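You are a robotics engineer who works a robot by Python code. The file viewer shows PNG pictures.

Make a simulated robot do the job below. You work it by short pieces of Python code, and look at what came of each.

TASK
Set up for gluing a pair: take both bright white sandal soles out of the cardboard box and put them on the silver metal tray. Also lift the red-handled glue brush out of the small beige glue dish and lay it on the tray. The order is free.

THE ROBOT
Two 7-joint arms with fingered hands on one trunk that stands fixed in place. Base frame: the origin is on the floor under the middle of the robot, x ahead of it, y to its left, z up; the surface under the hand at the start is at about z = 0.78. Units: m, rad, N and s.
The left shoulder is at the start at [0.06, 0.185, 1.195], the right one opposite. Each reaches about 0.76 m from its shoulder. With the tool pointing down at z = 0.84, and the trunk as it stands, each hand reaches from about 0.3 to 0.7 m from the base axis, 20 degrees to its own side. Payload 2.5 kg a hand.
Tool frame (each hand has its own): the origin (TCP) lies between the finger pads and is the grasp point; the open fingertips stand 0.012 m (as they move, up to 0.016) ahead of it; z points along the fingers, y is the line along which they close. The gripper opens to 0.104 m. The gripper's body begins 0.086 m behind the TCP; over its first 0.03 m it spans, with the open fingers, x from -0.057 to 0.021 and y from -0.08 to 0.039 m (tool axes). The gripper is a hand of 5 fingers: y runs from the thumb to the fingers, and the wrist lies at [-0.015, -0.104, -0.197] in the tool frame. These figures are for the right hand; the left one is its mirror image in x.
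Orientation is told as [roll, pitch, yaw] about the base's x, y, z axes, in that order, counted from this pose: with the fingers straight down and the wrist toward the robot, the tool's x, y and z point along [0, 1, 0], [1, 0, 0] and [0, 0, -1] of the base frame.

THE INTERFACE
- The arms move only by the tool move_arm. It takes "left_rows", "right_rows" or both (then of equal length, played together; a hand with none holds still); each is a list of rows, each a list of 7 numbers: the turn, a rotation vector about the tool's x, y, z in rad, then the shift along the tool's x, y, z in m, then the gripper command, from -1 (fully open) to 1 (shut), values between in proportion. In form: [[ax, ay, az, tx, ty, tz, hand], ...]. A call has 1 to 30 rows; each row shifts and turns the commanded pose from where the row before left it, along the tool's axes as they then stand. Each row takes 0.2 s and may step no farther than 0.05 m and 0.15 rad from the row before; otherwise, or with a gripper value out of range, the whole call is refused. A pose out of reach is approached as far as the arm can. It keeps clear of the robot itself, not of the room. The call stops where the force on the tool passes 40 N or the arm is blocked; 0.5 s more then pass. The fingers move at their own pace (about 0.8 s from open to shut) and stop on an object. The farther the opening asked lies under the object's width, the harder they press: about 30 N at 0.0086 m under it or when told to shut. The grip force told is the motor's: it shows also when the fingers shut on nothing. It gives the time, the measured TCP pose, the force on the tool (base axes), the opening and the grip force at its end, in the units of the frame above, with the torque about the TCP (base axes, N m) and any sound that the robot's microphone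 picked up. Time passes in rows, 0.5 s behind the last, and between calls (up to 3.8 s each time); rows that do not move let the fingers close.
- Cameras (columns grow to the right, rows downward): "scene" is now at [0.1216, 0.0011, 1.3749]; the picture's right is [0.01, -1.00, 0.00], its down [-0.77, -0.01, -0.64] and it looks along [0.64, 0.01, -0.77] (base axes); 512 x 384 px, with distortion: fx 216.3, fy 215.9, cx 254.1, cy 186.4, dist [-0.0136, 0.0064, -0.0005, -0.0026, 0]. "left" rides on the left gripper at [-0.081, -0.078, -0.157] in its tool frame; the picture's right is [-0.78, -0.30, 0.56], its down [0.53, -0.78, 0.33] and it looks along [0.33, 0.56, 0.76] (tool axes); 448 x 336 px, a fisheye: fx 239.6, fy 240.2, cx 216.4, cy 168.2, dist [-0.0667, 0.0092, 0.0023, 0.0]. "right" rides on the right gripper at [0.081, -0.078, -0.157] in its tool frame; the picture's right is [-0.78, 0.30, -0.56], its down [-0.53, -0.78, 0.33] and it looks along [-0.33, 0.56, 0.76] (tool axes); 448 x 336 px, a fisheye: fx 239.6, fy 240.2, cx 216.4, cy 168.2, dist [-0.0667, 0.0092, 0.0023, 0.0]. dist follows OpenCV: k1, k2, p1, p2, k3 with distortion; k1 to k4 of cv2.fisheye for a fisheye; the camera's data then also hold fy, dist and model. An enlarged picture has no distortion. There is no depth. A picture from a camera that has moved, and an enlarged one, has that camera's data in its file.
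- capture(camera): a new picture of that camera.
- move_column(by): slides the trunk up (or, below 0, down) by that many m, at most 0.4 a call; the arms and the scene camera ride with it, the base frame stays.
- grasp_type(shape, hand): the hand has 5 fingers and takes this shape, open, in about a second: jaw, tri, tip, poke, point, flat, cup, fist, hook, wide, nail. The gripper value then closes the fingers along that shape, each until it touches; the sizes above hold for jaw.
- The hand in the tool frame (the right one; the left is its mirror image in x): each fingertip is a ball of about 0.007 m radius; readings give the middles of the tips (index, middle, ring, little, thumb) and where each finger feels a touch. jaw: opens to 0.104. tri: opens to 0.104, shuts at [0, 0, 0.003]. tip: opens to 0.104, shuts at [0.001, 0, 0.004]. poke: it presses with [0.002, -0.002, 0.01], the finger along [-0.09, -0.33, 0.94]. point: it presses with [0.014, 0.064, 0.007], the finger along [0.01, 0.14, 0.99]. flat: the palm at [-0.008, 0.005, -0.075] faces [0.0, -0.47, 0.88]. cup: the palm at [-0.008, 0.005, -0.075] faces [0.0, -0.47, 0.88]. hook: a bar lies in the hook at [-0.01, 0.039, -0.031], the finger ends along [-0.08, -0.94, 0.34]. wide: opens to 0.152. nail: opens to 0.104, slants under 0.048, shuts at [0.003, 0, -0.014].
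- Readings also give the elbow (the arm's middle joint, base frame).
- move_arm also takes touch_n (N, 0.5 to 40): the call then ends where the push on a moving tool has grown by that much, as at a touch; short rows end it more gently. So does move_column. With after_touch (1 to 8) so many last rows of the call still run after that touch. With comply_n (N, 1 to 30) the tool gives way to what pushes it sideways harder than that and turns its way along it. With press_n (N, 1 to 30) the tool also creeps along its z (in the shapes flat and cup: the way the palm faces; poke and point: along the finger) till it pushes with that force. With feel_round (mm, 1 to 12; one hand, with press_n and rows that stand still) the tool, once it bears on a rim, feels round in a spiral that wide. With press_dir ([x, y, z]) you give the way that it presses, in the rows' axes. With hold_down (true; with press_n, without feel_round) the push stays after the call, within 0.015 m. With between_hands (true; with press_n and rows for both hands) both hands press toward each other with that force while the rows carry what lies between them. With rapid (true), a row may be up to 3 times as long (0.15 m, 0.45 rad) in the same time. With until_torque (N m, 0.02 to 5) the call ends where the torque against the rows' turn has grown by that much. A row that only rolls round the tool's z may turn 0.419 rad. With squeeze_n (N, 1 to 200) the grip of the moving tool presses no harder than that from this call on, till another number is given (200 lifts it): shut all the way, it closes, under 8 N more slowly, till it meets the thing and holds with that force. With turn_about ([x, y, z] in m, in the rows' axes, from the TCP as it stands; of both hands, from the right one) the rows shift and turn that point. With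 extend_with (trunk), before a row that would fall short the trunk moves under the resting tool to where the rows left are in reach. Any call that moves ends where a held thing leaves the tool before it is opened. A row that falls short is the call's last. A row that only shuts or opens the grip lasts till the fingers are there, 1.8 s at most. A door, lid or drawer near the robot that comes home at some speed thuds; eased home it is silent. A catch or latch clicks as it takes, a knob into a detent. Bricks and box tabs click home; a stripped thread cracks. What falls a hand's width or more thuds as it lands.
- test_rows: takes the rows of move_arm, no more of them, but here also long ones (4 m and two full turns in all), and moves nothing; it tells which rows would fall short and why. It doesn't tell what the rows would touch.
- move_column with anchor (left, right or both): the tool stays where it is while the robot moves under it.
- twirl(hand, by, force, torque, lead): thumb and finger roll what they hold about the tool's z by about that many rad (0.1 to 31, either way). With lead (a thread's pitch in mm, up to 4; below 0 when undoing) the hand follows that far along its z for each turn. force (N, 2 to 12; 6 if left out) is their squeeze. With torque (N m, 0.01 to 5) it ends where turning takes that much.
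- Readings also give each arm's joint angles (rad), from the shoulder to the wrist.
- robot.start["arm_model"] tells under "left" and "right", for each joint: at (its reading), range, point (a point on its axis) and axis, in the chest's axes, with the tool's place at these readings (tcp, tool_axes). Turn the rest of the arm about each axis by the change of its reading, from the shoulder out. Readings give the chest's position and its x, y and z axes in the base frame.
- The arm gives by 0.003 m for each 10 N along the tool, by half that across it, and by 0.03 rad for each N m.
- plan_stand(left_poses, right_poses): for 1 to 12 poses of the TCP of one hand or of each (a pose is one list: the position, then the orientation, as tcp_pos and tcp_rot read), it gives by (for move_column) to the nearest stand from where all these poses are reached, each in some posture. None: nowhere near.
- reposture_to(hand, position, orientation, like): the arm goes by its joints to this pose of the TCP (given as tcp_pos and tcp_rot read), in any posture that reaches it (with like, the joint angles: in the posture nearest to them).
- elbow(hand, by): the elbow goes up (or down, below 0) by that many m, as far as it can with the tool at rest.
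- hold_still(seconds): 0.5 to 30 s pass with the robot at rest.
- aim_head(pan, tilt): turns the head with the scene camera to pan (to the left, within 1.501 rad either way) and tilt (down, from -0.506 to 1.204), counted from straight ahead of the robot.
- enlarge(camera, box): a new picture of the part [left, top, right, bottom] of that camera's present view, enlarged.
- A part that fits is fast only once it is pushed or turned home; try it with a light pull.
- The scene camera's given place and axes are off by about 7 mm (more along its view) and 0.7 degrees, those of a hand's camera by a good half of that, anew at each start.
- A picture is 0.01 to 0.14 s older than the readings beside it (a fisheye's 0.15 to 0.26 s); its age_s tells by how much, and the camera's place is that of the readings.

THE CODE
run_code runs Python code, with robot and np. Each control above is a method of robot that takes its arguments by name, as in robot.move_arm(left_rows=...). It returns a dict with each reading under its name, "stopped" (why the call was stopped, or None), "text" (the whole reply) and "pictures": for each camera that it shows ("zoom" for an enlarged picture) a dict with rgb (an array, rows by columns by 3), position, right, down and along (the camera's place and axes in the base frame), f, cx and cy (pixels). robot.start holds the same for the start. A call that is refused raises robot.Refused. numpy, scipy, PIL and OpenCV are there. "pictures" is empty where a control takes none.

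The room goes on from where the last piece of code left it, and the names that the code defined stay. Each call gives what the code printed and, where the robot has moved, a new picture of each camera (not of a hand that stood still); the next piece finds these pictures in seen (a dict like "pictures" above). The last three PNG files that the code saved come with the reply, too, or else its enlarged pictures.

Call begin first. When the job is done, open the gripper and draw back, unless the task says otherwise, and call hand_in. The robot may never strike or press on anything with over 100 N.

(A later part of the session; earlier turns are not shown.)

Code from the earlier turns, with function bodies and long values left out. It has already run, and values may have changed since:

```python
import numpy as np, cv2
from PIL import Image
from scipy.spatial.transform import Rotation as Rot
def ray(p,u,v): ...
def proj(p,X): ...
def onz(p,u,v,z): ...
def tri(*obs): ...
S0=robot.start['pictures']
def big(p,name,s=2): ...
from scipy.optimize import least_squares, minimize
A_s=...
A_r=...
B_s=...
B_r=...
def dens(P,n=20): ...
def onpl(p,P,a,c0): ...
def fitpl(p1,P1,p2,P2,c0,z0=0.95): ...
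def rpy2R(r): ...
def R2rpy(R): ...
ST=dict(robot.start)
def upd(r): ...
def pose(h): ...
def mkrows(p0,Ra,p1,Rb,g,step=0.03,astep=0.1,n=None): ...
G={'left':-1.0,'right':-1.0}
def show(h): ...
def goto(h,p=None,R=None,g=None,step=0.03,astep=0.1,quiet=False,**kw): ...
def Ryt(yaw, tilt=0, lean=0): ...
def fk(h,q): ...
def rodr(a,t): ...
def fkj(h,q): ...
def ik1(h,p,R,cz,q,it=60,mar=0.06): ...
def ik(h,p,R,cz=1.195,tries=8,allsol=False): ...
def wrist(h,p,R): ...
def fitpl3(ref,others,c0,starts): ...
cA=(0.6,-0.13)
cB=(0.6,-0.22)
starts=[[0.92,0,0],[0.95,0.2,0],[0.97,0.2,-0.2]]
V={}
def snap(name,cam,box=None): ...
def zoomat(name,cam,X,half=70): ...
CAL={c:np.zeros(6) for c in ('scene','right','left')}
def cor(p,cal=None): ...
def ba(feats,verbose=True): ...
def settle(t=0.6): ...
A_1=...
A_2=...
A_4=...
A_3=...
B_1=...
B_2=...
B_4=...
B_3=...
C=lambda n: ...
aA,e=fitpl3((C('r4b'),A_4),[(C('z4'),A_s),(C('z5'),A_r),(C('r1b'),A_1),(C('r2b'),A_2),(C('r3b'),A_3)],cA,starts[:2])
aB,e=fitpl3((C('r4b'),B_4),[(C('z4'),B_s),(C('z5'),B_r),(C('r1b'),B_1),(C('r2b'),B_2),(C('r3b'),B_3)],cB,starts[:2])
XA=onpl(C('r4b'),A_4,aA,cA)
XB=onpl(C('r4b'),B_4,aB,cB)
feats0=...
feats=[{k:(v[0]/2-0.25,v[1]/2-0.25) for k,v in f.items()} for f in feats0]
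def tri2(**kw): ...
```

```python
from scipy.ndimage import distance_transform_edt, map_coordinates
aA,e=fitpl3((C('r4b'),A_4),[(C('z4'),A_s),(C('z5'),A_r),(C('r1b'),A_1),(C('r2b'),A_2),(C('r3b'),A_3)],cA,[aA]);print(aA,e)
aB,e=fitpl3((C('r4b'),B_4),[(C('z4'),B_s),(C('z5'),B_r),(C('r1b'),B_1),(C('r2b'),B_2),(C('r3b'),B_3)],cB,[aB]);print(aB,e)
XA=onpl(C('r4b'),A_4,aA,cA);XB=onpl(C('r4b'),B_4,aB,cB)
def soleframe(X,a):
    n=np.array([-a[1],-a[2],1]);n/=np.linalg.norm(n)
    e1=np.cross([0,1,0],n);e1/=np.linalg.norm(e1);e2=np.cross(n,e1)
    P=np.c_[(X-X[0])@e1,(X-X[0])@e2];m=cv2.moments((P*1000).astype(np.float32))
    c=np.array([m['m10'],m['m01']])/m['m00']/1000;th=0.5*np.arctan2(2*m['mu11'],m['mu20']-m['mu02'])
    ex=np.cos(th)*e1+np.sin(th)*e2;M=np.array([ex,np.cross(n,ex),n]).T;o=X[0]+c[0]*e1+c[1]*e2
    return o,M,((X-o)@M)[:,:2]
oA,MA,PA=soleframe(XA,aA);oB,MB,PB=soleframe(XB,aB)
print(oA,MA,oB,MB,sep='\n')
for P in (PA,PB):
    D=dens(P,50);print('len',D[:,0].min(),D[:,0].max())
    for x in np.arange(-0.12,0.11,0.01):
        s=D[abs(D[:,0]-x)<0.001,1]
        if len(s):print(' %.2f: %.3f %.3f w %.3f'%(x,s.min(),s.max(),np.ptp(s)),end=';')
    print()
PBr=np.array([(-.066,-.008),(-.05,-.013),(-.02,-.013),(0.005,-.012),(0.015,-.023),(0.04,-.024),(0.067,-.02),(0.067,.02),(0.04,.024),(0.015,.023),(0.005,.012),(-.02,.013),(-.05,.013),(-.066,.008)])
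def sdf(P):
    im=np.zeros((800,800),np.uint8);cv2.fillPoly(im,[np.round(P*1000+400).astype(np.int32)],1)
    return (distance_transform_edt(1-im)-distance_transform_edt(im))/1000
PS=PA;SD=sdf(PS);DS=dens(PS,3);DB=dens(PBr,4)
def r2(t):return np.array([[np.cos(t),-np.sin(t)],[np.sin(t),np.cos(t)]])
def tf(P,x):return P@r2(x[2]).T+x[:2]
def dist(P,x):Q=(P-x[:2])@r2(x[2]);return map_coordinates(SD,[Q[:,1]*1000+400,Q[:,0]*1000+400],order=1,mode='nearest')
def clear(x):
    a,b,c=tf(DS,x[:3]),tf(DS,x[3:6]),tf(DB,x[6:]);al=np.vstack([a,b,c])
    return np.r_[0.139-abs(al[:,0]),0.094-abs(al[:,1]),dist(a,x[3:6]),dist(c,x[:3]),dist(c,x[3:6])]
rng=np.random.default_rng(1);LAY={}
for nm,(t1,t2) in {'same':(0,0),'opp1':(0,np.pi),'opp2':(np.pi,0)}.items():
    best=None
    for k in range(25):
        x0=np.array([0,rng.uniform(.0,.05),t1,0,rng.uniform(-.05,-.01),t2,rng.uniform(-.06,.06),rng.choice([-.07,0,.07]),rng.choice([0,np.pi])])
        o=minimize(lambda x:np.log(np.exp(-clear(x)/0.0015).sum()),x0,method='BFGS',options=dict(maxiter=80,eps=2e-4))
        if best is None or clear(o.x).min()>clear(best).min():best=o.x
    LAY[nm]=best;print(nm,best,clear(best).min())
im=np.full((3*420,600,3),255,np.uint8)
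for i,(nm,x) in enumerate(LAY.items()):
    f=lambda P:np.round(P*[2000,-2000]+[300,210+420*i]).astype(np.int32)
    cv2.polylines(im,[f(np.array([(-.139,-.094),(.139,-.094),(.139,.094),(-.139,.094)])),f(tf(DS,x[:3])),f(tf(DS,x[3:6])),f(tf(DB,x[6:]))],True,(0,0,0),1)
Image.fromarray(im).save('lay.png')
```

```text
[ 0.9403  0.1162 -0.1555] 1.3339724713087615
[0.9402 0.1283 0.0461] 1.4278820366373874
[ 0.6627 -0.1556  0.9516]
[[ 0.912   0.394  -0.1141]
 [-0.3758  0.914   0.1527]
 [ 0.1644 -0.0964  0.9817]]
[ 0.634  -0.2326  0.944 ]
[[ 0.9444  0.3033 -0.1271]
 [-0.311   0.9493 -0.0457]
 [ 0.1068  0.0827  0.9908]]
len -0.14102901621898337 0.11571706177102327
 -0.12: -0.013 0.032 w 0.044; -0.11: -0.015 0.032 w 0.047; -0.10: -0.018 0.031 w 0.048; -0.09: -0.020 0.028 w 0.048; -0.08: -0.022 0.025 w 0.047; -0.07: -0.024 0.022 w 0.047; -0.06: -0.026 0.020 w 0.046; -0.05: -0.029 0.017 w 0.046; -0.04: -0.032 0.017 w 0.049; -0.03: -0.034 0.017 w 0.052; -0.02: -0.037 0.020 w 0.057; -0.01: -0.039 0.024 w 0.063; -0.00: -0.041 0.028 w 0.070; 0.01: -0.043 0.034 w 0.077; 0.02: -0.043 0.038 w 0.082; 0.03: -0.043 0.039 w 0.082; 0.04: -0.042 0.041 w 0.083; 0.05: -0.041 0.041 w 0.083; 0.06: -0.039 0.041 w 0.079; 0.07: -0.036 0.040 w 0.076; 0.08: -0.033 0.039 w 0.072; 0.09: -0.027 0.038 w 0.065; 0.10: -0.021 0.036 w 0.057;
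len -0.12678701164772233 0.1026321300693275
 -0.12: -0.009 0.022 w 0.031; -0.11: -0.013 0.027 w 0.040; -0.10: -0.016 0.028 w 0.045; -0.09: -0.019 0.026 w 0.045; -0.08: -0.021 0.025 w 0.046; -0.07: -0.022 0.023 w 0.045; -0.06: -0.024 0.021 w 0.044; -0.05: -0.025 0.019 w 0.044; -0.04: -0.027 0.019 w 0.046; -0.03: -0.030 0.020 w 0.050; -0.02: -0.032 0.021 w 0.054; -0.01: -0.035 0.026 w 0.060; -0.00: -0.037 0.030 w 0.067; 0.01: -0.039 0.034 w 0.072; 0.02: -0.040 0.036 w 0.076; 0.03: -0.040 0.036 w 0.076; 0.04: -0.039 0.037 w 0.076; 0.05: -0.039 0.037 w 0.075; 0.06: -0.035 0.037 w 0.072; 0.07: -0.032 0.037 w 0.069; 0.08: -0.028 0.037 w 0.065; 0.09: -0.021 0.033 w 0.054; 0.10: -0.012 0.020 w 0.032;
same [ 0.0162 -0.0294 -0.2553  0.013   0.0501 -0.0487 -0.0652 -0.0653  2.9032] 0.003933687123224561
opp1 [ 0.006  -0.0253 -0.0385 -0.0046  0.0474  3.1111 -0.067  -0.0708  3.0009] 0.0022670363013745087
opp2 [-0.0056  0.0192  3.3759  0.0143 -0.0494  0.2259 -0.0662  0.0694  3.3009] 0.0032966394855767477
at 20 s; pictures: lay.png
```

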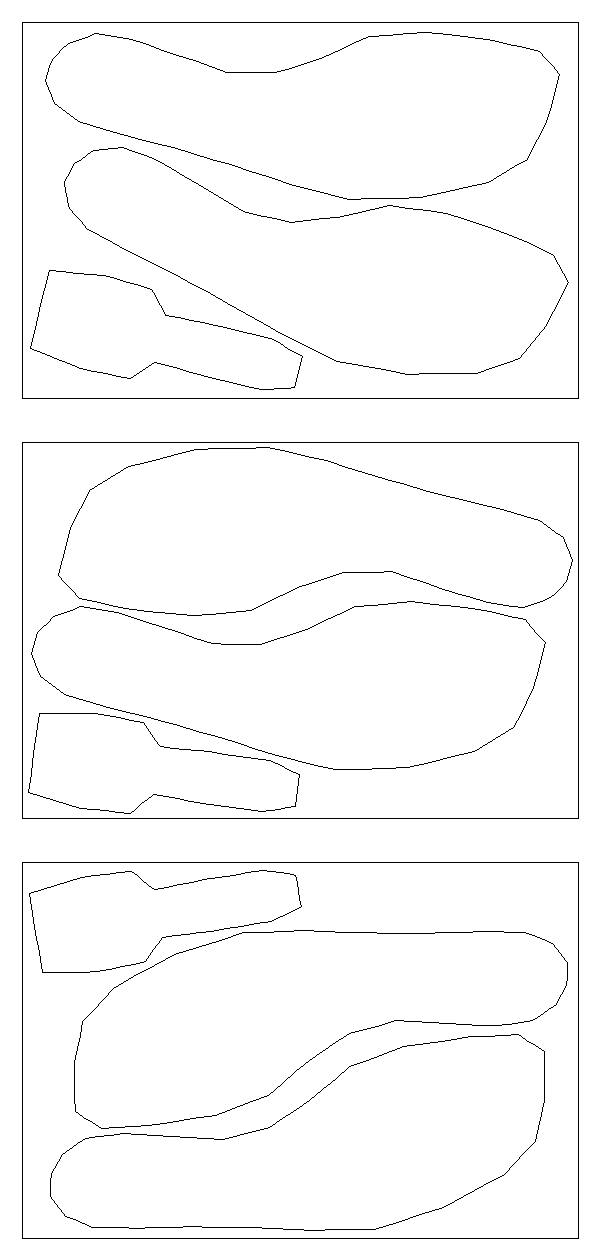

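```python
def graspR(M,rot):
    ex,ey,n=M.T;c,s=np.cos(np.radians(rot)),np.sin(np.radians(rot))
    y=ey*c-ex*s;z=-n;return np.array([np.cross(y,z),y,z]).T
RA=graspR(MA,-7);gA=oA+MA@[-0.053,-0.005,0]
RB=graspR(MB,-5);gB=oB+MB@[-0.05,-0.003,0]
print(gA,np.degrees(R2rpy(RA)),gB,np.degrees(R2rpy(RB)))
cz=ST['chest position'][2]
qlike=np.array([1.2,0.6,-1.06,1.1,1.33,-1.0,-0.8])
for p,R in [(gA,RA),(gB,RB),(gA-RA[:,2]*0.12+[-0.03,0,0],RA),((0.36,-0.06,0.795),Ryt(-7)),((0.36,-0.02,0.795),Ryt(-7))]:
    print(ik1('right',p,R,cz,qlike))
print('left',ik1('left',(0.36,-0.06,0.795),Ryt(-7),cz,ST['left_joint angles']))
pre=np.array([0.54,-0.15,1.13]);e,q1=ik1('right',pre,RA,cz,qlike);print(e,q1)
q0=np.array(ST['right_joint angles']);print(q0)
for s in np.linspace(0,1,11):
    x,R,pts,_=fkj('right',q0+(q1-q0)*s);x=x+[0,0,cz]
    print(round(s,1),x,'cam',x+R@[0.081,-0.078,-0.157],'elb',pts[3]+[0,0,cz])
print('box bottom',[onz(C('z1'),u,v,0.778) for u,v in [(82,346),(360,351),(52,338)]],'top',[onz(C('z1'),u,v,0.935) for u,v in [(82,273),(220,289),(350,293),(458,268)]])
print('table edge',[onz(cor(dict(S0['scene'],cam='scene')),u,v,0.778) for u,v in [(150,277),(250,280),(350,281)]])
```

```text
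[ 0.6124 -0.1403  0.9433] [-10.103    4.3359  59.7575] [ 0.5858 -0.2199  0.9384] [-5.7163 -5.2611 67.292 ]
(6.133221209706752e-05, array([ 1.2677,  0.4486, -1.0783,  0.9175,  1.3854, -1.1343, -0.7729]))
(5.95353127220343e-05, array([ 1.182 ,  0.6418, -0.9481,  0.8333,  1.7254, -1.2295, -1.219 ]))
(0.0001334762073939765, array([ 1.432 ,  0.5588, -1.0426,  1.2593,  1.4008, -1.3743, -0.482 ]))
(4.981807932892701e-06, array([ 0.43  ,  0.5388, -1.2047,  2.064 , -0.0398, -1.559 ,  1.3589]))
(7.818518617673722e-06, array([ 0.4593,  0.3925, -1.2474,  1.9794, -0.0746, -1.6217,  1.3711]))
left (0.0001805520806758103, array([ 0.3674,  0.1476, -1.1537,  1.8201, -0.1621, -1.5065,  1.0514]))
1.999191536163139e-05 [ 1.5514  0.6438 -0.987   1.3305  1.4876 -1.5332 -0.4507]
[ 1.932  0.885 -1.485  1.758 -1.881  1.653 -1.99 ]
0.0 [ 0.4983 -0.2176  1.1495] cam [ 0.4532 -0.1144  1.3064] elb [ 0.2338 -0.3814  1.2622]
0.1 [ 0.4925 -0.1057  1.1651] cam [ 0.451  -0.0992  1.3536] elb [ 0.2403 -0.3769  1.2579]
0.2 [ 0.4783 -0.0185  1.2329] cam [ 0.4607 -0.1136  1.4   ] elb [ 0.2465 -0.3723  1.2532]
0.3 [0.4786 0.018  1.3327] cam [ 0.4843 -0.1514  1.4253] elb [ 0.2526 -0.3677  1.248 ]
0.4 [ 0.5077 -0.0029  1.4271] cam [ 0.5141 -0.1956  1.4165] elb [ 0.2583 -0.363   1.2425]
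0.5 [ 0.5636 -0.0654  1.4772] cam [ 0.537  -0.2273  1.3753] elb [ 0.2638 -0.3583  1.2365]
0.6 [ 0.6276 -0.1385  1.4616] cam [ 0.541  -0.2346  1.3182] elb [ 0.269  -0.3535  1.2302]
0.7 [ 0.6723 -0.1905  1.3859] cam [ 0.522  -0.218   1.2679] elb [ 0.2738 -0.3486  1.2234]
0.8 [ 0.6748 -0.2039  1.2801] cam [ 0.4859 -0.1892  1.2425] elb [ 0.2783 -0.3437  1.2164]
0.9 [ 0.6269 -0.1828  1.1843] cam [ 0.4455 -0.1638  1.2476] elb [ 0.2824 -0.3388  1.209 ]
1.0 [ 0.54 -0.15  1.13] cam [ 0.4135 -0.154   1.2758] elb [ 0.2861 -0.3338  1.2013]
box bottom [array([ 0.475 , -0.0832,  0.778 ]), array([ 0.4771, -0.4098,  0.778 ]), array([ 0.4849, -0.0483,  0.778 ])] top [array([ 0.4629, -0.0654,  0.935 ]), array([ 0.4478, -0.1938,  0.935 ]), array([ 0.4466, -0.315 ,  0.935 ]), array([ 0.4795, -0.431 ,  0.935 ])]
table edge [array([0.2956, 0.2795, 0.778 ]), array([0.2943, 0.0123, 0.778 ]), array([ 0.2971, -0.2555,  0.778 ])]
at 20 s; pictures: none, as the robot has not moved
```

```python
try:
    r=upd(robot.reposture_to(hand='right',position=[float(x) for x in pre],orientation=[float(x) for x in R2rpy(RA)],like=[float(x) for x in q1]))
    print(r['text'])
except robot.Refused as e: print('refused',e)
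```

```text
clock: 25.0
left_tcp_pos: [0.6212, 0.299, 0.9804]
left_tcp_rot: [-0.004, -0.001, -0.435]
left_force: [0.1, 0.3, 0.1]
left_moment: [0.01, -0.01, -0.02]
left_opening: 0.1035
left_gripper_force: 0.0
left_shape: jaw
left_fingertips: [[-0.0057, 0.0581, 0.0031], [0.011, 0.0591, 0.0037], [0.0284, 0.0605, -0.0001], [0.0432, 0.0572, -0.0198], [-0.0005, -0.0587, 0.0026]]
left_joint angles: [1.187, 0.6, -0.606, 0.798, 1.121, -1.246, -0.508]
left_elbow: [0.2772, 0.3289, 1.1259]
right_tcp_pos: [0.5413, -0.1507, 1.1308]
right_tcp_rot: [-0.178, 0.079, 1.039]
right_force: [-0.4, 0.3, 0.5]
right_moment: [-0.01, -0.01, 0.0]
right_opening: 0.1037
right_gripper_force: 0.1
right_shape: jaw
right_fingertips: [[0.0063, 0.0579, 0.0022], [-0.0111, 0.0599, 0.0036], [-0.0277, 0.0596, 0.0008], [-0.0433, 0.0569, -0.0195], [-0.0005, -0.0593, 0.002]]
right_joint angles: [1.522, 0.635, -0.948, 1.34, 1.457, -1.55, -0.449]
right_elbow: [0.286, -0.334, 1.1988]
trunk travel left (down, up): [-0.59, 0.35]
chest position: [-0.0006, -0.0006, 1.1971]
chest axes: [[1.0, 0.0, 0.0], [0.0, 1.0, 0.0], [0.0, 0.0, 1.0]]
head pan, tilt: [0.014, 0.881]
at 25 s; pictures: scene, right
```

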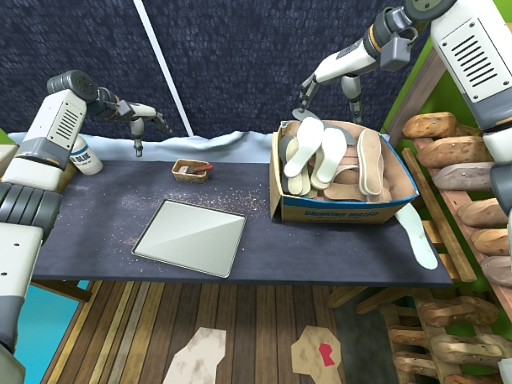

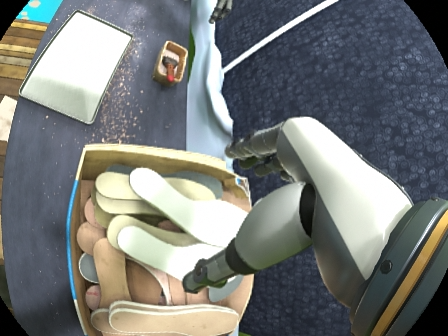

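```python
def gv(op): return float(np.clip(1-2*op/0.104,-1,1))
def tips(h):
    p,R=pose(h);return p+np.array(ST[h+'_fingertips'])@R.T
def overlay(n,fn,polys=(),pts=(),s=2):
    p=C(n);im=cv2.resize(p['rgb'],None,fx=s,fy=s,interpolation=cv2.INTER_CUBIC)
    f=lambda X:np.round((proj(p,X)+0.5)*s-0.5).astype(np.int32)
    for P in polys: cv2.polylines(im,[f(P)],True,(255,0,0),1,cv2.LINE_AA)
    for X in pts:
        c=f(X)[0];d=np.linalg.norm(X-p['position']);cv2.circle(im,(int(c[0]),int(c[1])),2,(0,255,255),-1)
        ax=(X-p['position'])/d;e1=np.cross(ax,[0.3,0.5,0.1]);e1/=np.linalg.norm(e1);e2=np.cross(ax,e1)
        cv2.polylines(im,[f(np.array([X+0.007*(np.cos(t)*e1+np.sin(t)*e2) for t in np.linspace(0,6.28,20)]))],True,(0,255,255),1,cv2.LINE_AA)
    Image.fromarray(im).save(fn)
goto('right',gA-RA[:,2]*0.045,RA,g=gv(0.07),step=0.02);settle();show('right');print(ST['right_fingertips'])
zoomat('r5','right',gA+[0,0,0.015],95);zoomat('s5','scene',gA+[0,0,0.02],32)
overlay('r5','a.png',[XA,XB],tips('right'));overlay('s5','b.png',[XA,XB],tips('right'))
```

```text
right pos [0.605, -0.1311, 0.9868] rpy [-9.8  4.  60.2] F [0.2, -0.9, 0.2] M [0.03, 0.01, 0.03] open 0.0702 gf 0.0 stop None
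right pos [0.6049, -0.1311, 0.9866] rpy [-9.9  4.  60.2] F [-0.3, -0.6, 0.0] M [0.0, 0.02, 0.01] open 0.0702 gf 0.0 stop None
[[0.006, 0.0428, 0.0045], [-0.0112, 0.0421, 0.004], [-0.0272, 0.0438, 0.0001], [-0.0428, 0.0422, -0.0134], [-0.0011, -0.0433, 0.0027]]
at 28 s; pictures: scene, right, a.png, b.png
```

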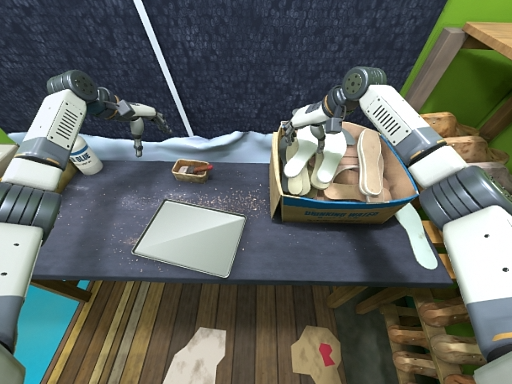

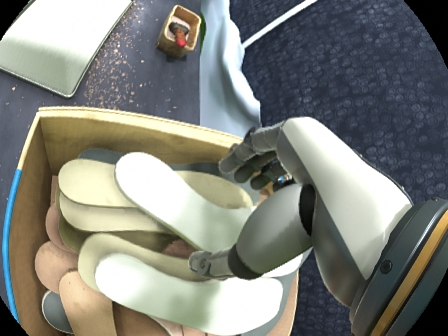

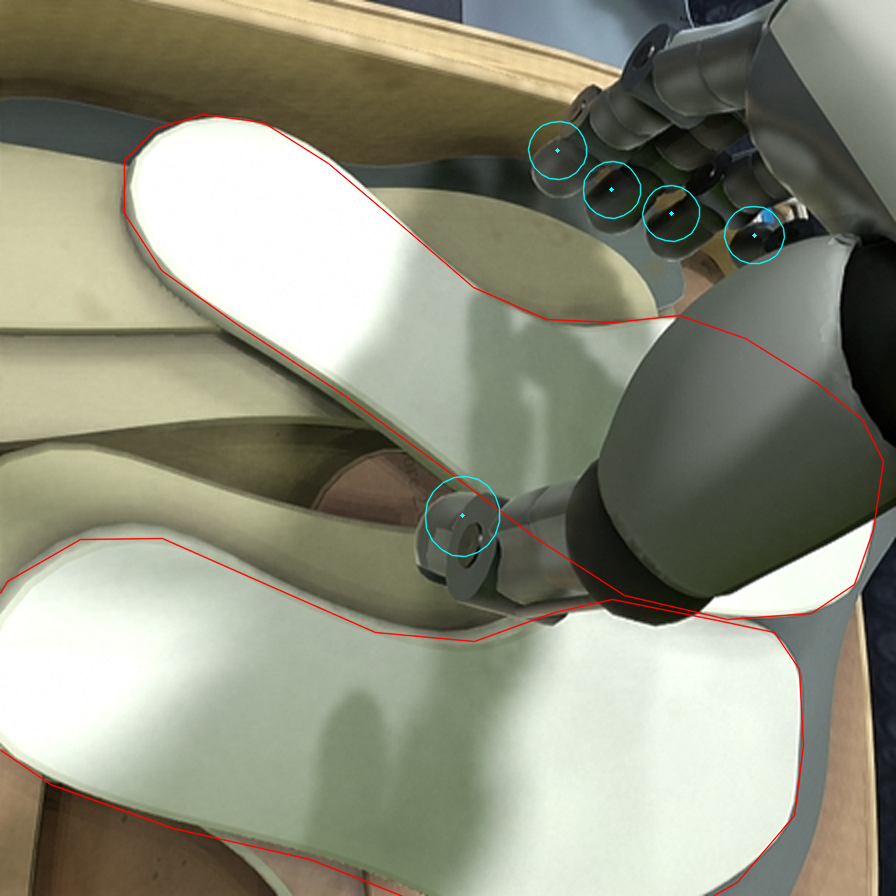

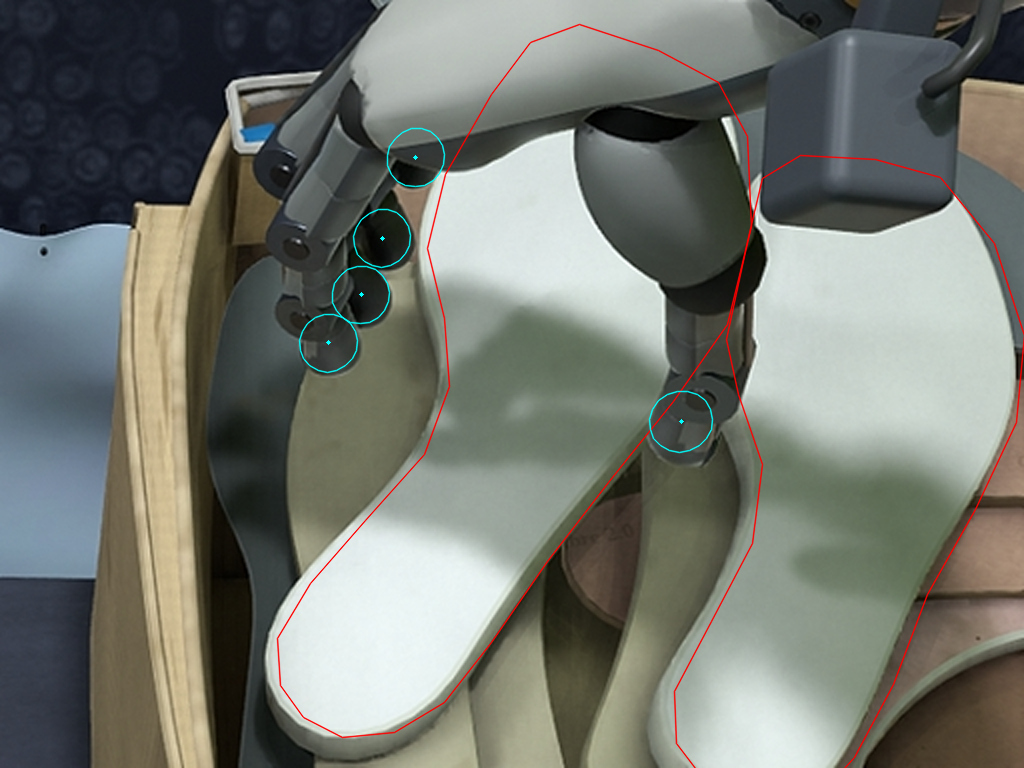

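```python
tp=tips('right')
known=[('r5',(558,170),tp[0]),('r5',(613,205),tp[1]),('r5',(676,232),tp[2]),('s5',(330,347),tp[0]),('s5',(362,298),tp[1]),('s5',(382,240),tp[2])]
feats0=[f for i,f in enumerate(feats0) if f.get('z2')!=(176,752)]
feats0[0]['s5']=(257,133);feats0[3]['s5']=(44,251)
VE={}
def cor(p,cal=None,ve=None):
    c=(cal or CAL)[p['cam']].copy()
    if ve is not None:c=c+ve
    M=np.array([p['right'],p['down'],p['along']]).T
    q=dict(p);q['position']=np.array(p['position'])+M@c[:3];M2=M@cv2.Rodrigues(c[3:])[0]
    q['right'],q['down'],q['along']=M2.T;return q
C=lambda n:cor(V[n],None,VE.get(n))
def ba2(feats0,known,verbose=True):
    feats=[{k:(v[0]/2-0.25,v[1]/2-0.25) for k,v in f.items()} for f in feats0]
    names=sorted({k for f in feats for k in f}|{k[0] for k in known})
    grp={n:({'z2':'z4','z7':'z4','z1':'z4','z8':'z6','z3':'z5'}.get(n,n)) for n in names};gs=sorted(set(grp.values()))
    def res(x,ret=False):
        cal={'scene':x[:6],'right':x[6:12],'left':x[12:18]};ve={g:x[18+6*i:24+6*i] for i,g in enumerate(gs)}
        Cc={n:cor(V[n],cal,ve[grp[n]]) for n in names};out=[];Xs=[]
        for f in feats:
            rs=[ray(Cc[n],*uv) for n,uv in f.items()];A=np.zeros((3,3));b=np.zeros(3)
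            for o,d in rs: M=np.eye(3)-np.outer(d,d);A+=M;b+=M@o
            X=np.linalg.solve(A,b);e=[np.cross(d,(X-o)/np.linalg.norm(X-o))/0.0018 for o,d in rs]
            out+=e;Xs.append((X,np.linalg.norm(e,axis=1).round(1)))
        for n,uv,X in known:
            o,d=ray(Cc[n],uv[0]/2-.25,uv[1]/2-.25);e=np.cross(d,X-o)/0.0012;out.append(e);Xs.append((X,np.linalg.norm(e).round(1)))
        if ret:return Xs,{n:ve[grp[n]] for n in names}
        pr=np.r_[x[:3]/[.004,.004,.007],x[3:6]/0.008,x[6:9]/.003,x[9:12]/0.005,x[12:15]/.003,x[15:18]/0.005,(x[18:].reshape(-1,6)/[.0008,.0008,.0008,.002,.002,.002]).ravel()]
        return np.r_[np.concatenate(out),pr]
    o=least_squares(res,np.r_[CAL['scene'],CAL['right'],CAL['left'],np.zeros(6*len(gs))],x_scale=0.003,loss='soft_l1',f_scale=2,max_nfev=15)
    CAL.update({'scene':o.x[:6],'right':o.x[6:12],'left':o.x[12:18]});Xs,ve=res(o.x,True);VE.update(ve)
    if verbose:
        print(CAL)
        for X,e in Xs:print(X,e)
ba2(feats0,known)
aA,e=fitpl3((C('r4b'),A_4),[(C('z4'),A_s),(C('z5'),A_r),(C('r1b'),A_1),(C('r2b'),A_2),(C('r3b'),A_3)],cA,[aA]);print(aA,e)
aB,e=fitpl3((C('r4b'),B_4),[(C('z4'),B_s),(C('z5'),B_r),(C('r1b'),B_1),(C('r2b'),B_2),(C('r3b'),B_3)],cB,[aB]);print(aB,e)
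XA=onpl(C('r4b'),A_4,aA,cA);XB=onpl(C('r4b'),B_4,aB,cB)
oA,MA,PA=soleframe(XA,aA);oB,MB,PB=soleframe(XB,aB)
RA=graspR(MA,-7);gA=oA+MA@[-0.053,-0.005,0];RB=graspR(MB,-5);gB=oB+MB@[-0.05,-0.003,0]
print(gA,np.degrees(R2rpy(RA)),gB,np.degrees(R2rpy(RB)),np.ptp(PA,axis=0),np.ptp(PB,axis=0))
overlay('r5','a.png',[XA,XB],tips('right'));overlay('s5','b.png',[XA,XB],tips('right'))
```

```text
{'scene': array([-0.0024, -0.0052, -0.0032, -0.0001,  0.0006, -0.0113]), 'right': array([-0.0005,  0.0019,  0.004 ,  0.0015, -0.0122,  0.0006]), 'left': array([-0.0015,  0.0015,  0.001 , -0.0007, -0.0046, -0.0022])}
[ 0.7496 -0.0862  0.95  ] [0.7 0.7 0.2 1.6 0.6 0.8 0.3]
[ 0.7951 -0.1634  0.956 ] [0.4 1.1 1.  0.4 0.7 0.8]
[ 0.7128 -0.1065  0.9293] [0.7 0.8 0.4 1.6 0.9 0.9]
[ 0.8327 -0.0308  0.8437] [0.8 0.5 0.2 0.2 0.4]
[ 0.5022 -0.2047  0.92  ] [2.1 2.1 2.1 3.7 4.4]
[ 0.4928 -0.1982  0.912 ] [1.6 3.9 1.3 4.9]
[ 0.7104 -0.0522  0.9523] [0.9 2.  3.2 0.6 2.3 1.5]
[ 0.53   -0.2807  0.9002] [0.7 1.4 1.9 2.2 0.5]
[0.5479 0.3095 0.7949] [0.8 1.2]
[0.4882 0.0312 0.7931] [0.6 0.9]
[0.2963 0.0721 0.7864] [0.4 0.6]
[0.3564 0.3543 0.7895] [0.9 1.3]
[0.3822 0.0366 0.779 ] [0.2 0.3]
[0.6543 0.2608 0.8093] [0.1 0.1 0.2 0.2 0.2]
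[0.657  0.243  0.8204] [0.  0.1 0.  0.1 0.1]
[0.6524 0.2085 0.8315] [0.1 0.3 0.4 0.1 0.2]
[0.6437 0.1959 0.8351] [0.3 0.4 0.2 0.5]
[0.6536 0.1913 0.8409] [0.1 0.1 0.  0. ]
[0.6488 0.1753 0.8464] [0.1 0.1 0.1 0.2]
[0.6864 0.2767 0.7988] [0.3 0.5 0.1 0.2]
[0.6483 0.277  0.7993] [0.3 0.4 0.5]
[0.6195 0.2817 0.7779] [0.4 0.1 0.1 0.5 0.6]
[0.6774 0.1344 0.7786] [0.1 0.1 0.1]
[0.611  0.1697 0.7778] [0.1 0.1 0.1 0.1]
[ 0.6215 -0.0918  0.9782] 0.7
[ 0.6359 -0.1006  0.9816] 0.4
[ 0.65   -0.1062  0.9881] 0.8
[ 0.6215 -0.0918  0.9782] 0.3
[ 0.6359 -0.1006  0.9816] 0.1
[ 0.65   -0.1062  0.9881] 0.3
[ 0.9405  0.1212 -0.1349] 1.2822466891468889
[0.9391 0.1329 0.0644] 1.4123085661667962
[ 0.6142 -0.138   0.9433] [-9.7737  3.1976 59.8896] [ 0.5881 -0.2181  0.9376] [-5.552 -6.314 67.335] [0.2565 0.0852] [0.2302 0.0781]
at 28 s; pictures: a.png, b.png
```

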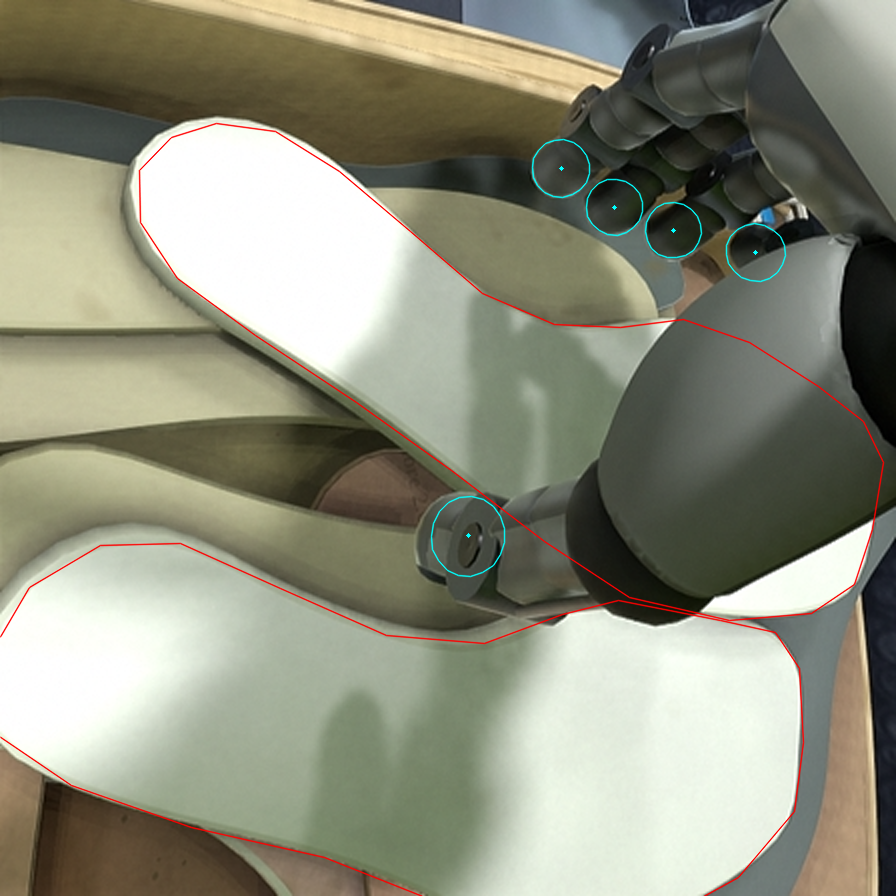

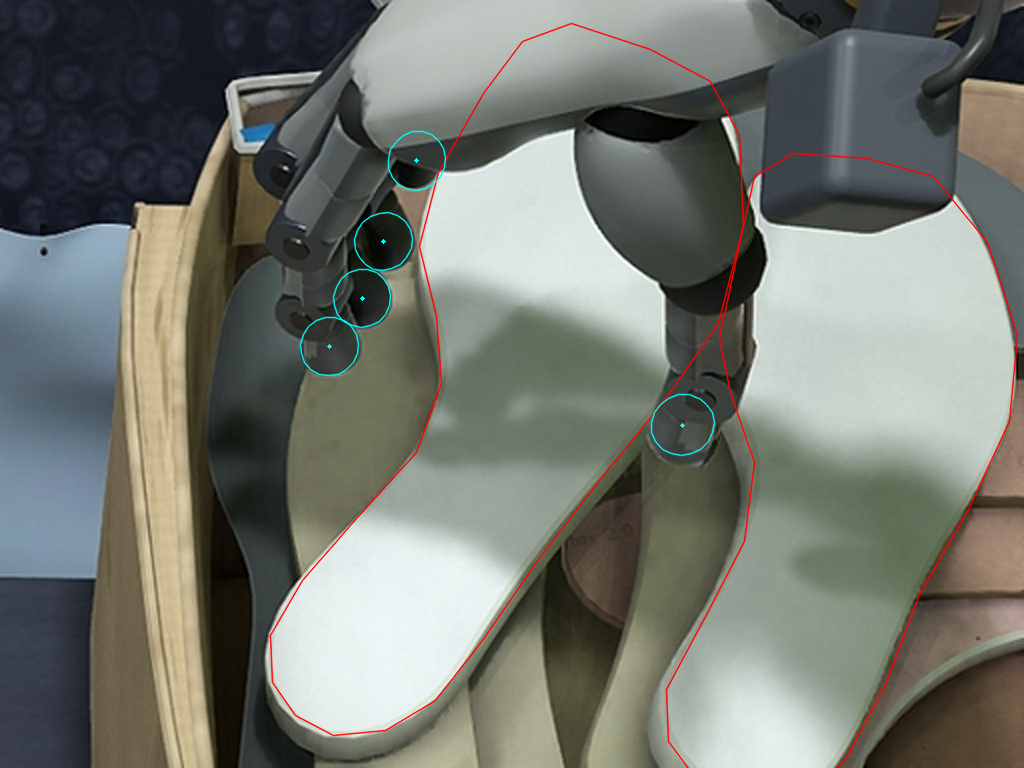

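```python
RAg=RA@Rot.from_euler('x',-1.5,degrees=True).as_matrix()
goto('right',gA-RA[:,2]*0.018,RAg,step=0.015)
r=goto('right',gA+RA[:,2]*0.003,RAg,step=0.003,touch_n=2.0)
print([l for l in r['text'].split('\n') if 'touch' in l or 'feel' in l])
settle();show('right')
print('tips in sole frame\n',(tips('right')-oA)@MA)
zoomat('r6','right',gA,70);zoomat('s6','scene',gA,25)
overlay('r6','a.png',[XA],tips('right'));overlay('s6','b.png',[],[])
```

```text
right pos [0.6129, -0.1378, 0.9613] rpy [-9.8  2.  60. ] F [0.5, 0.8, 0.0] M [-0.01, 0.01, 0.03] open 0.0702 gf 0.2 stop None
right pos [0.614, -0.1367, 0.9419] rpy [-9.6  1.6 60.3] F [-0.8, 0.0, 1.9] M [0.02, 0.0, -0.01] open 0.0703 gf 0.1 stop None
['right_touch: [-, [-0.0155, 0.042, 0.0123], -, -, [0.0031, -0.0472, 0.0104]]']
right pos [0.6139, -0.1368, 0.9418] rpy [-9.6  1.6 60.2] F [0.2, 0.2, 1.1] M [0.08, 0.01, -0.02] open 0.0704 gf 0.1 stop None
tips in sole frame
 [[-0.0547  0.0394 -0.0045]
 [-0.0377  0.0366 -0.0041]
 [-0.0217  0.0362 -0.0002]
 [-0.0064  0.0324  0.0132]
 [-0.0582 -0.0469 -0.0052]]
at 31 s; pictures: scene, right, a.png, b.png
```

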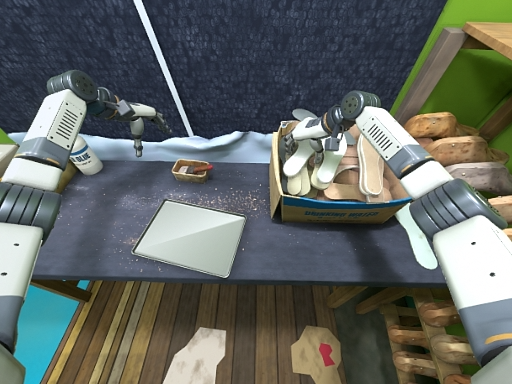

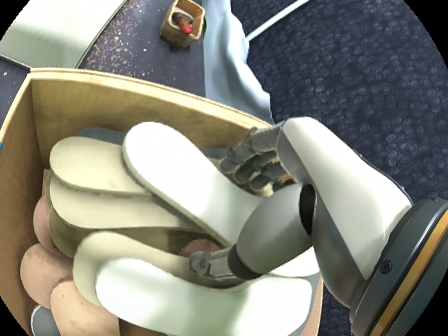

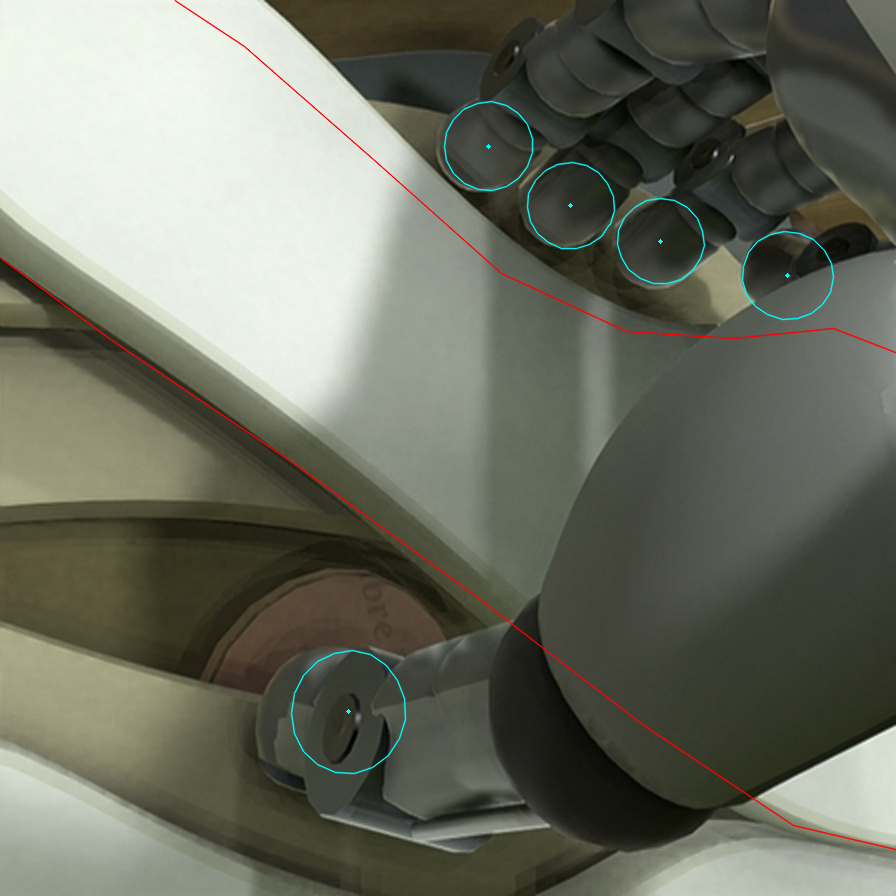

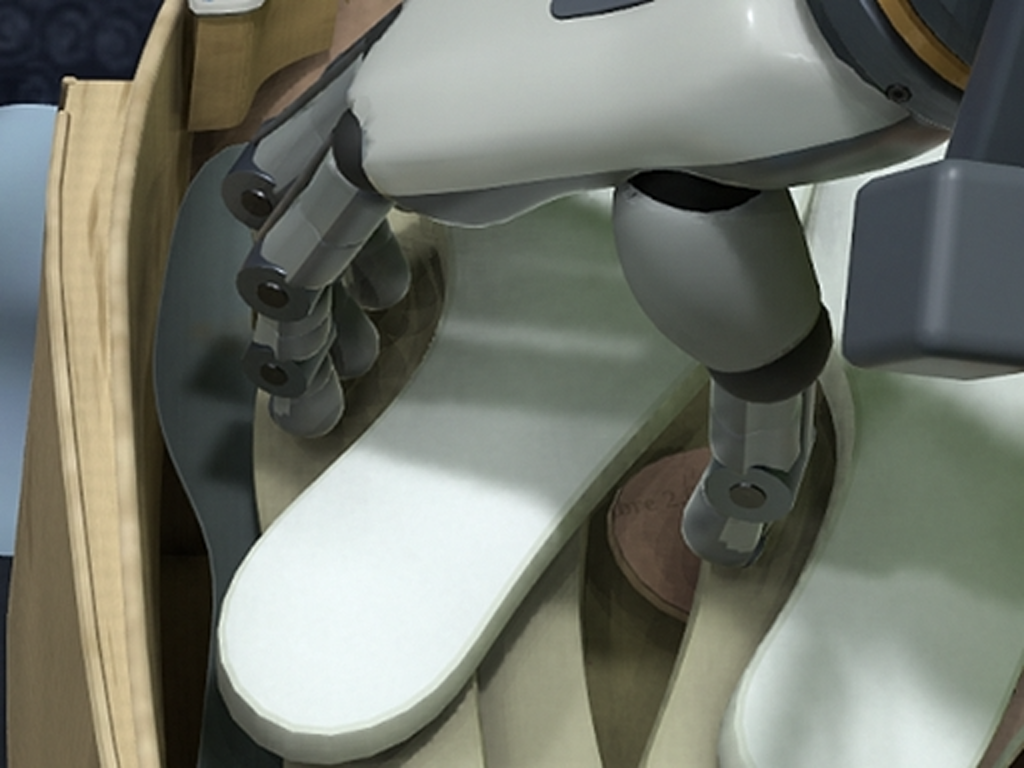

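```python
def rows(h,rs,**kw):
    r=upd(robot.move_arm(**{h+'_rows':[[float(x) for x in q] for q in rs]},**kw));G[h]=rs[-1][6];show(h)
    t=[l for l in r['text'].split('\n') if l.startswith(h+'_touch') or ':' not in l or 'sound' in l or 'reach' in l]
    if t:print('   ',t)
    return r
g=G['right']
rows('right',[[0,0,0,0,0.003,-0.0007,g]])
rows('right',[[0,0,0,0,0,0,gv(0.06)],[0,0,0,0,0,0,gv(0.052)],[0,0,0,0,0,0,1],[0,0,0,0,0,0,1],[0,0,0,0,0,0,1]],squeeze_n=20)
print(ST['right_fingertips'])
rows('right',[[0,0,0,0,0,-0.003,1]]*4)
settle();show('right');print(ST['right_fingertips'])
zoomat('r6','right',gA,90);zoomat('s6','scene',gA+[0.03,-0.02,0.01],42)
overlay('r6','a.png',[],[]);overlay('s6','b.png',[],[])
```

```text
right pos [0.6167, -0.1342, 0.9403] rpy [-9.6  1.7 60.2] F [0.3, -0.7, 0.2] M [-0.07, 0.01, 0.0] open 0.0705 gf 0.1 stop None
    ['right_touch: [-, -, -, -, [0.0045, -0.0486, 0.0118]]']
right pos [0.6167, -0.1338, 0.941] rpy [-9.7  1.4 60.2] F [-0.2, 1.2, 2.4] M [0.08, -0.05, 0.03] open 0.0421 gf 20.1 stop None
    ['right_touch: [[0.0065, 0.0247, 0.0019], [-0.0127, 0.0269, 0.006], [-0.0295, 0.0303, 0.0009], -, [0.0004, -0.0223, 0.0033]]']
[[0.006, 0.0298, 0.0035], [-0.0109, 0.0312, 0.0041], [-0.0284, 0.035, 0.0005], [-0.0414, 0.0378, -0.011], [0.0008, -0.0268, 0.0032]]
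right pos [0.6146, -0.134, 0.9525] rpy [-9.6  1.7 60.2] F [-0.6, 0.8, -1.7] M [0.01, 0.03, 0.02] open 0.0418 gf 19.8 stop None
    ['right_touch: [[0.0069, 0.025, 0.0018], [-0.0109, 0.0262, 0.004], [-0.0291, 0.0303, 0.0013], -, [0.0007, -0.0225, 0.0032]]']
right pos [0.6146, -0.1341, 0.9522] rpy [-9.6  1.7 60.2] F [0.8, 0.8, -0.8] M [0.01, 0.02, 0.02] open 0.0418 gf 20.2 stop None
[[0.006, 0.0298, 0.0035], [-0.0106, 0.0302, 0.0044], [-0.0284, 0.035, 0.0005], [-0.0419, 0.0394, -0.0107], [0.0008, -0.0268, 0.0032]]
at 35 s; pictures: scene, right, a.png, b.png
```

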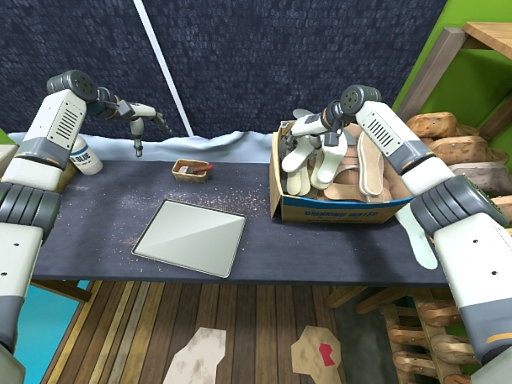

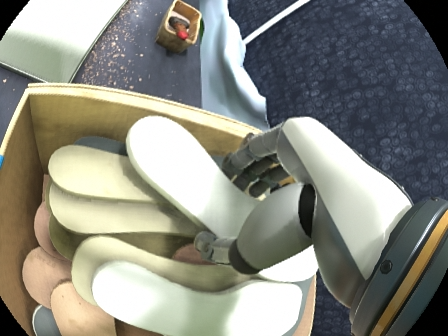

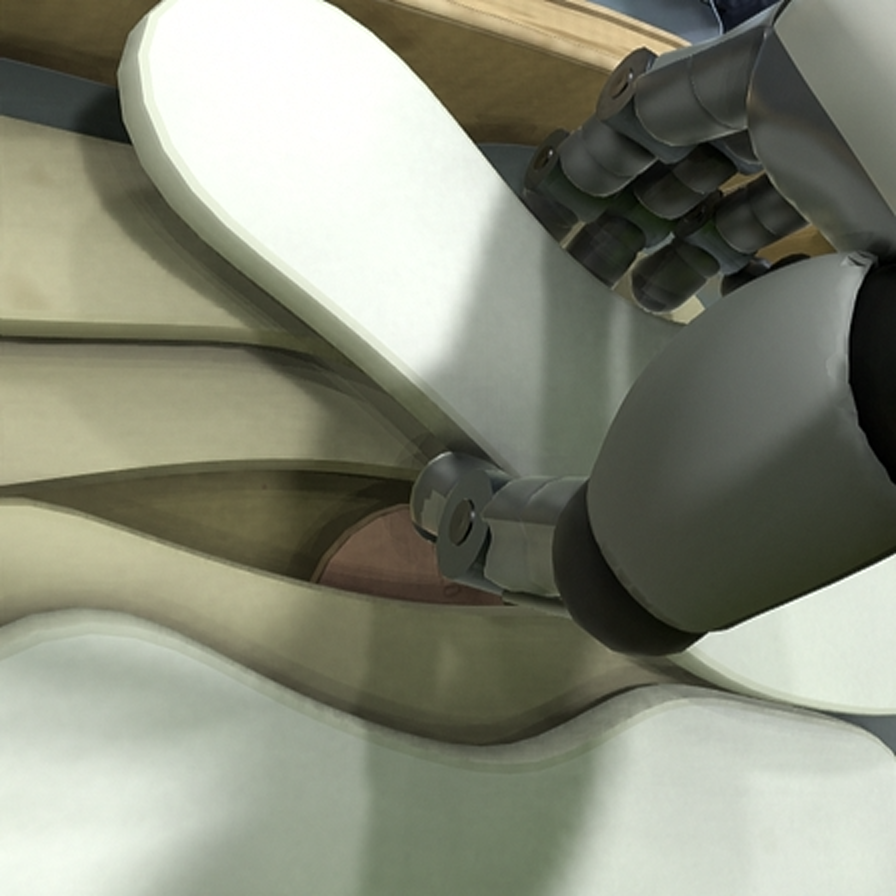

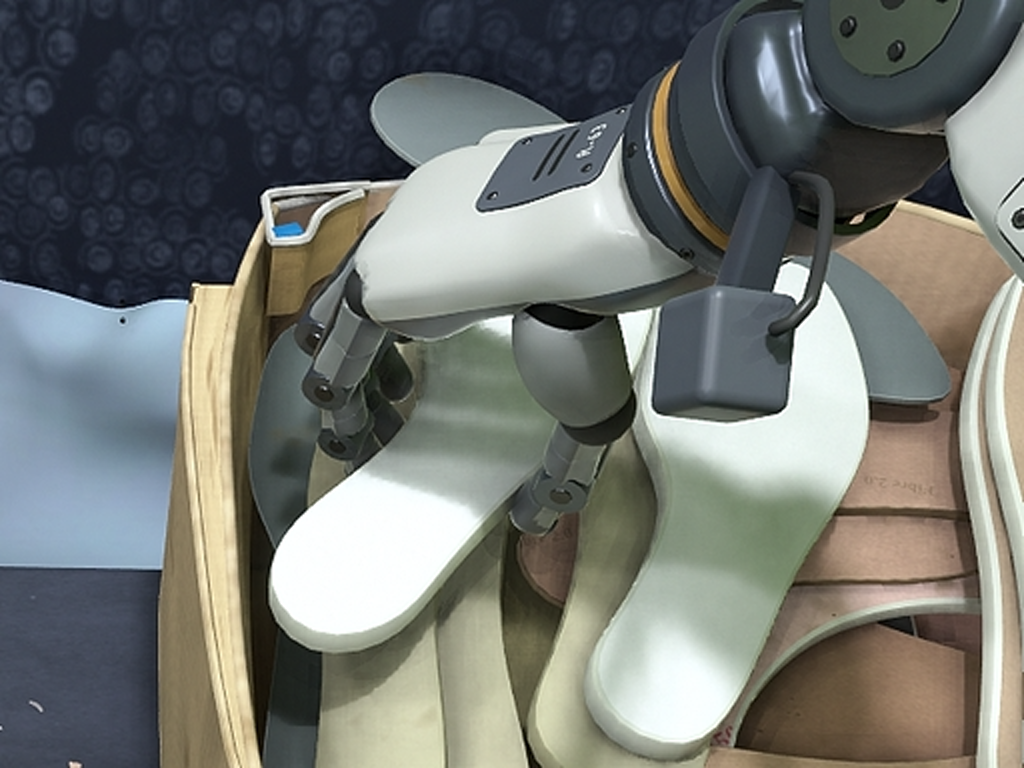

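```python
rows('right',[[0,0,0,0,0,0,1]]*2+[[0,0,0,0,0,-0.005,1]]*8,squeeze_n=30)
settle(1.0);show('right');print(ST['right_fingertips'])
p,R=pose('right')
snap('r7','right');zoomat('s7','scene',p+[0.03,-0.02,-0.01],48);zoomat('l7','left',p+[0.03,-0.02,-0.01],50) if False else None
overlay('r7','a.png',[],[]);overlay('s7','b.png',[],[])
```

```text
right pos [0.6094, -0.1285, 0.9932] rpy [-9.9  1.4 60.2] F [-0.9, 0.5, -0.6] M [0.02, 0.04, -0.03] open 0.0387 gf 21.2 stop None
    ['right_touch: [[0.0069, 0.0245, 0.0022], [-0.0113, 0.0248, 0.0046], [-0.0282, 0.0295, 0.0009], -, [0.0, -0.0231, 0.0028]]']
right pos [0.6094, -0.1287, 0.9929] rpy [-9.9  1.4 60.2] F [0.1, -0.5, -0.9] M [0.02, 0.01, -0.01] open 0.0387 gf 20.9 stop None
[[0.0052, 0.0279, 0.004], [-0.0106, 0.0302, 0.0044], [-0.0259, 0.0348, 0.0005], [-0.0415, 0.041, -0.012], [0.0007, -0.0283, 0.0029]]
at 39 s; pictures: scene, right, a.png, b.png
```

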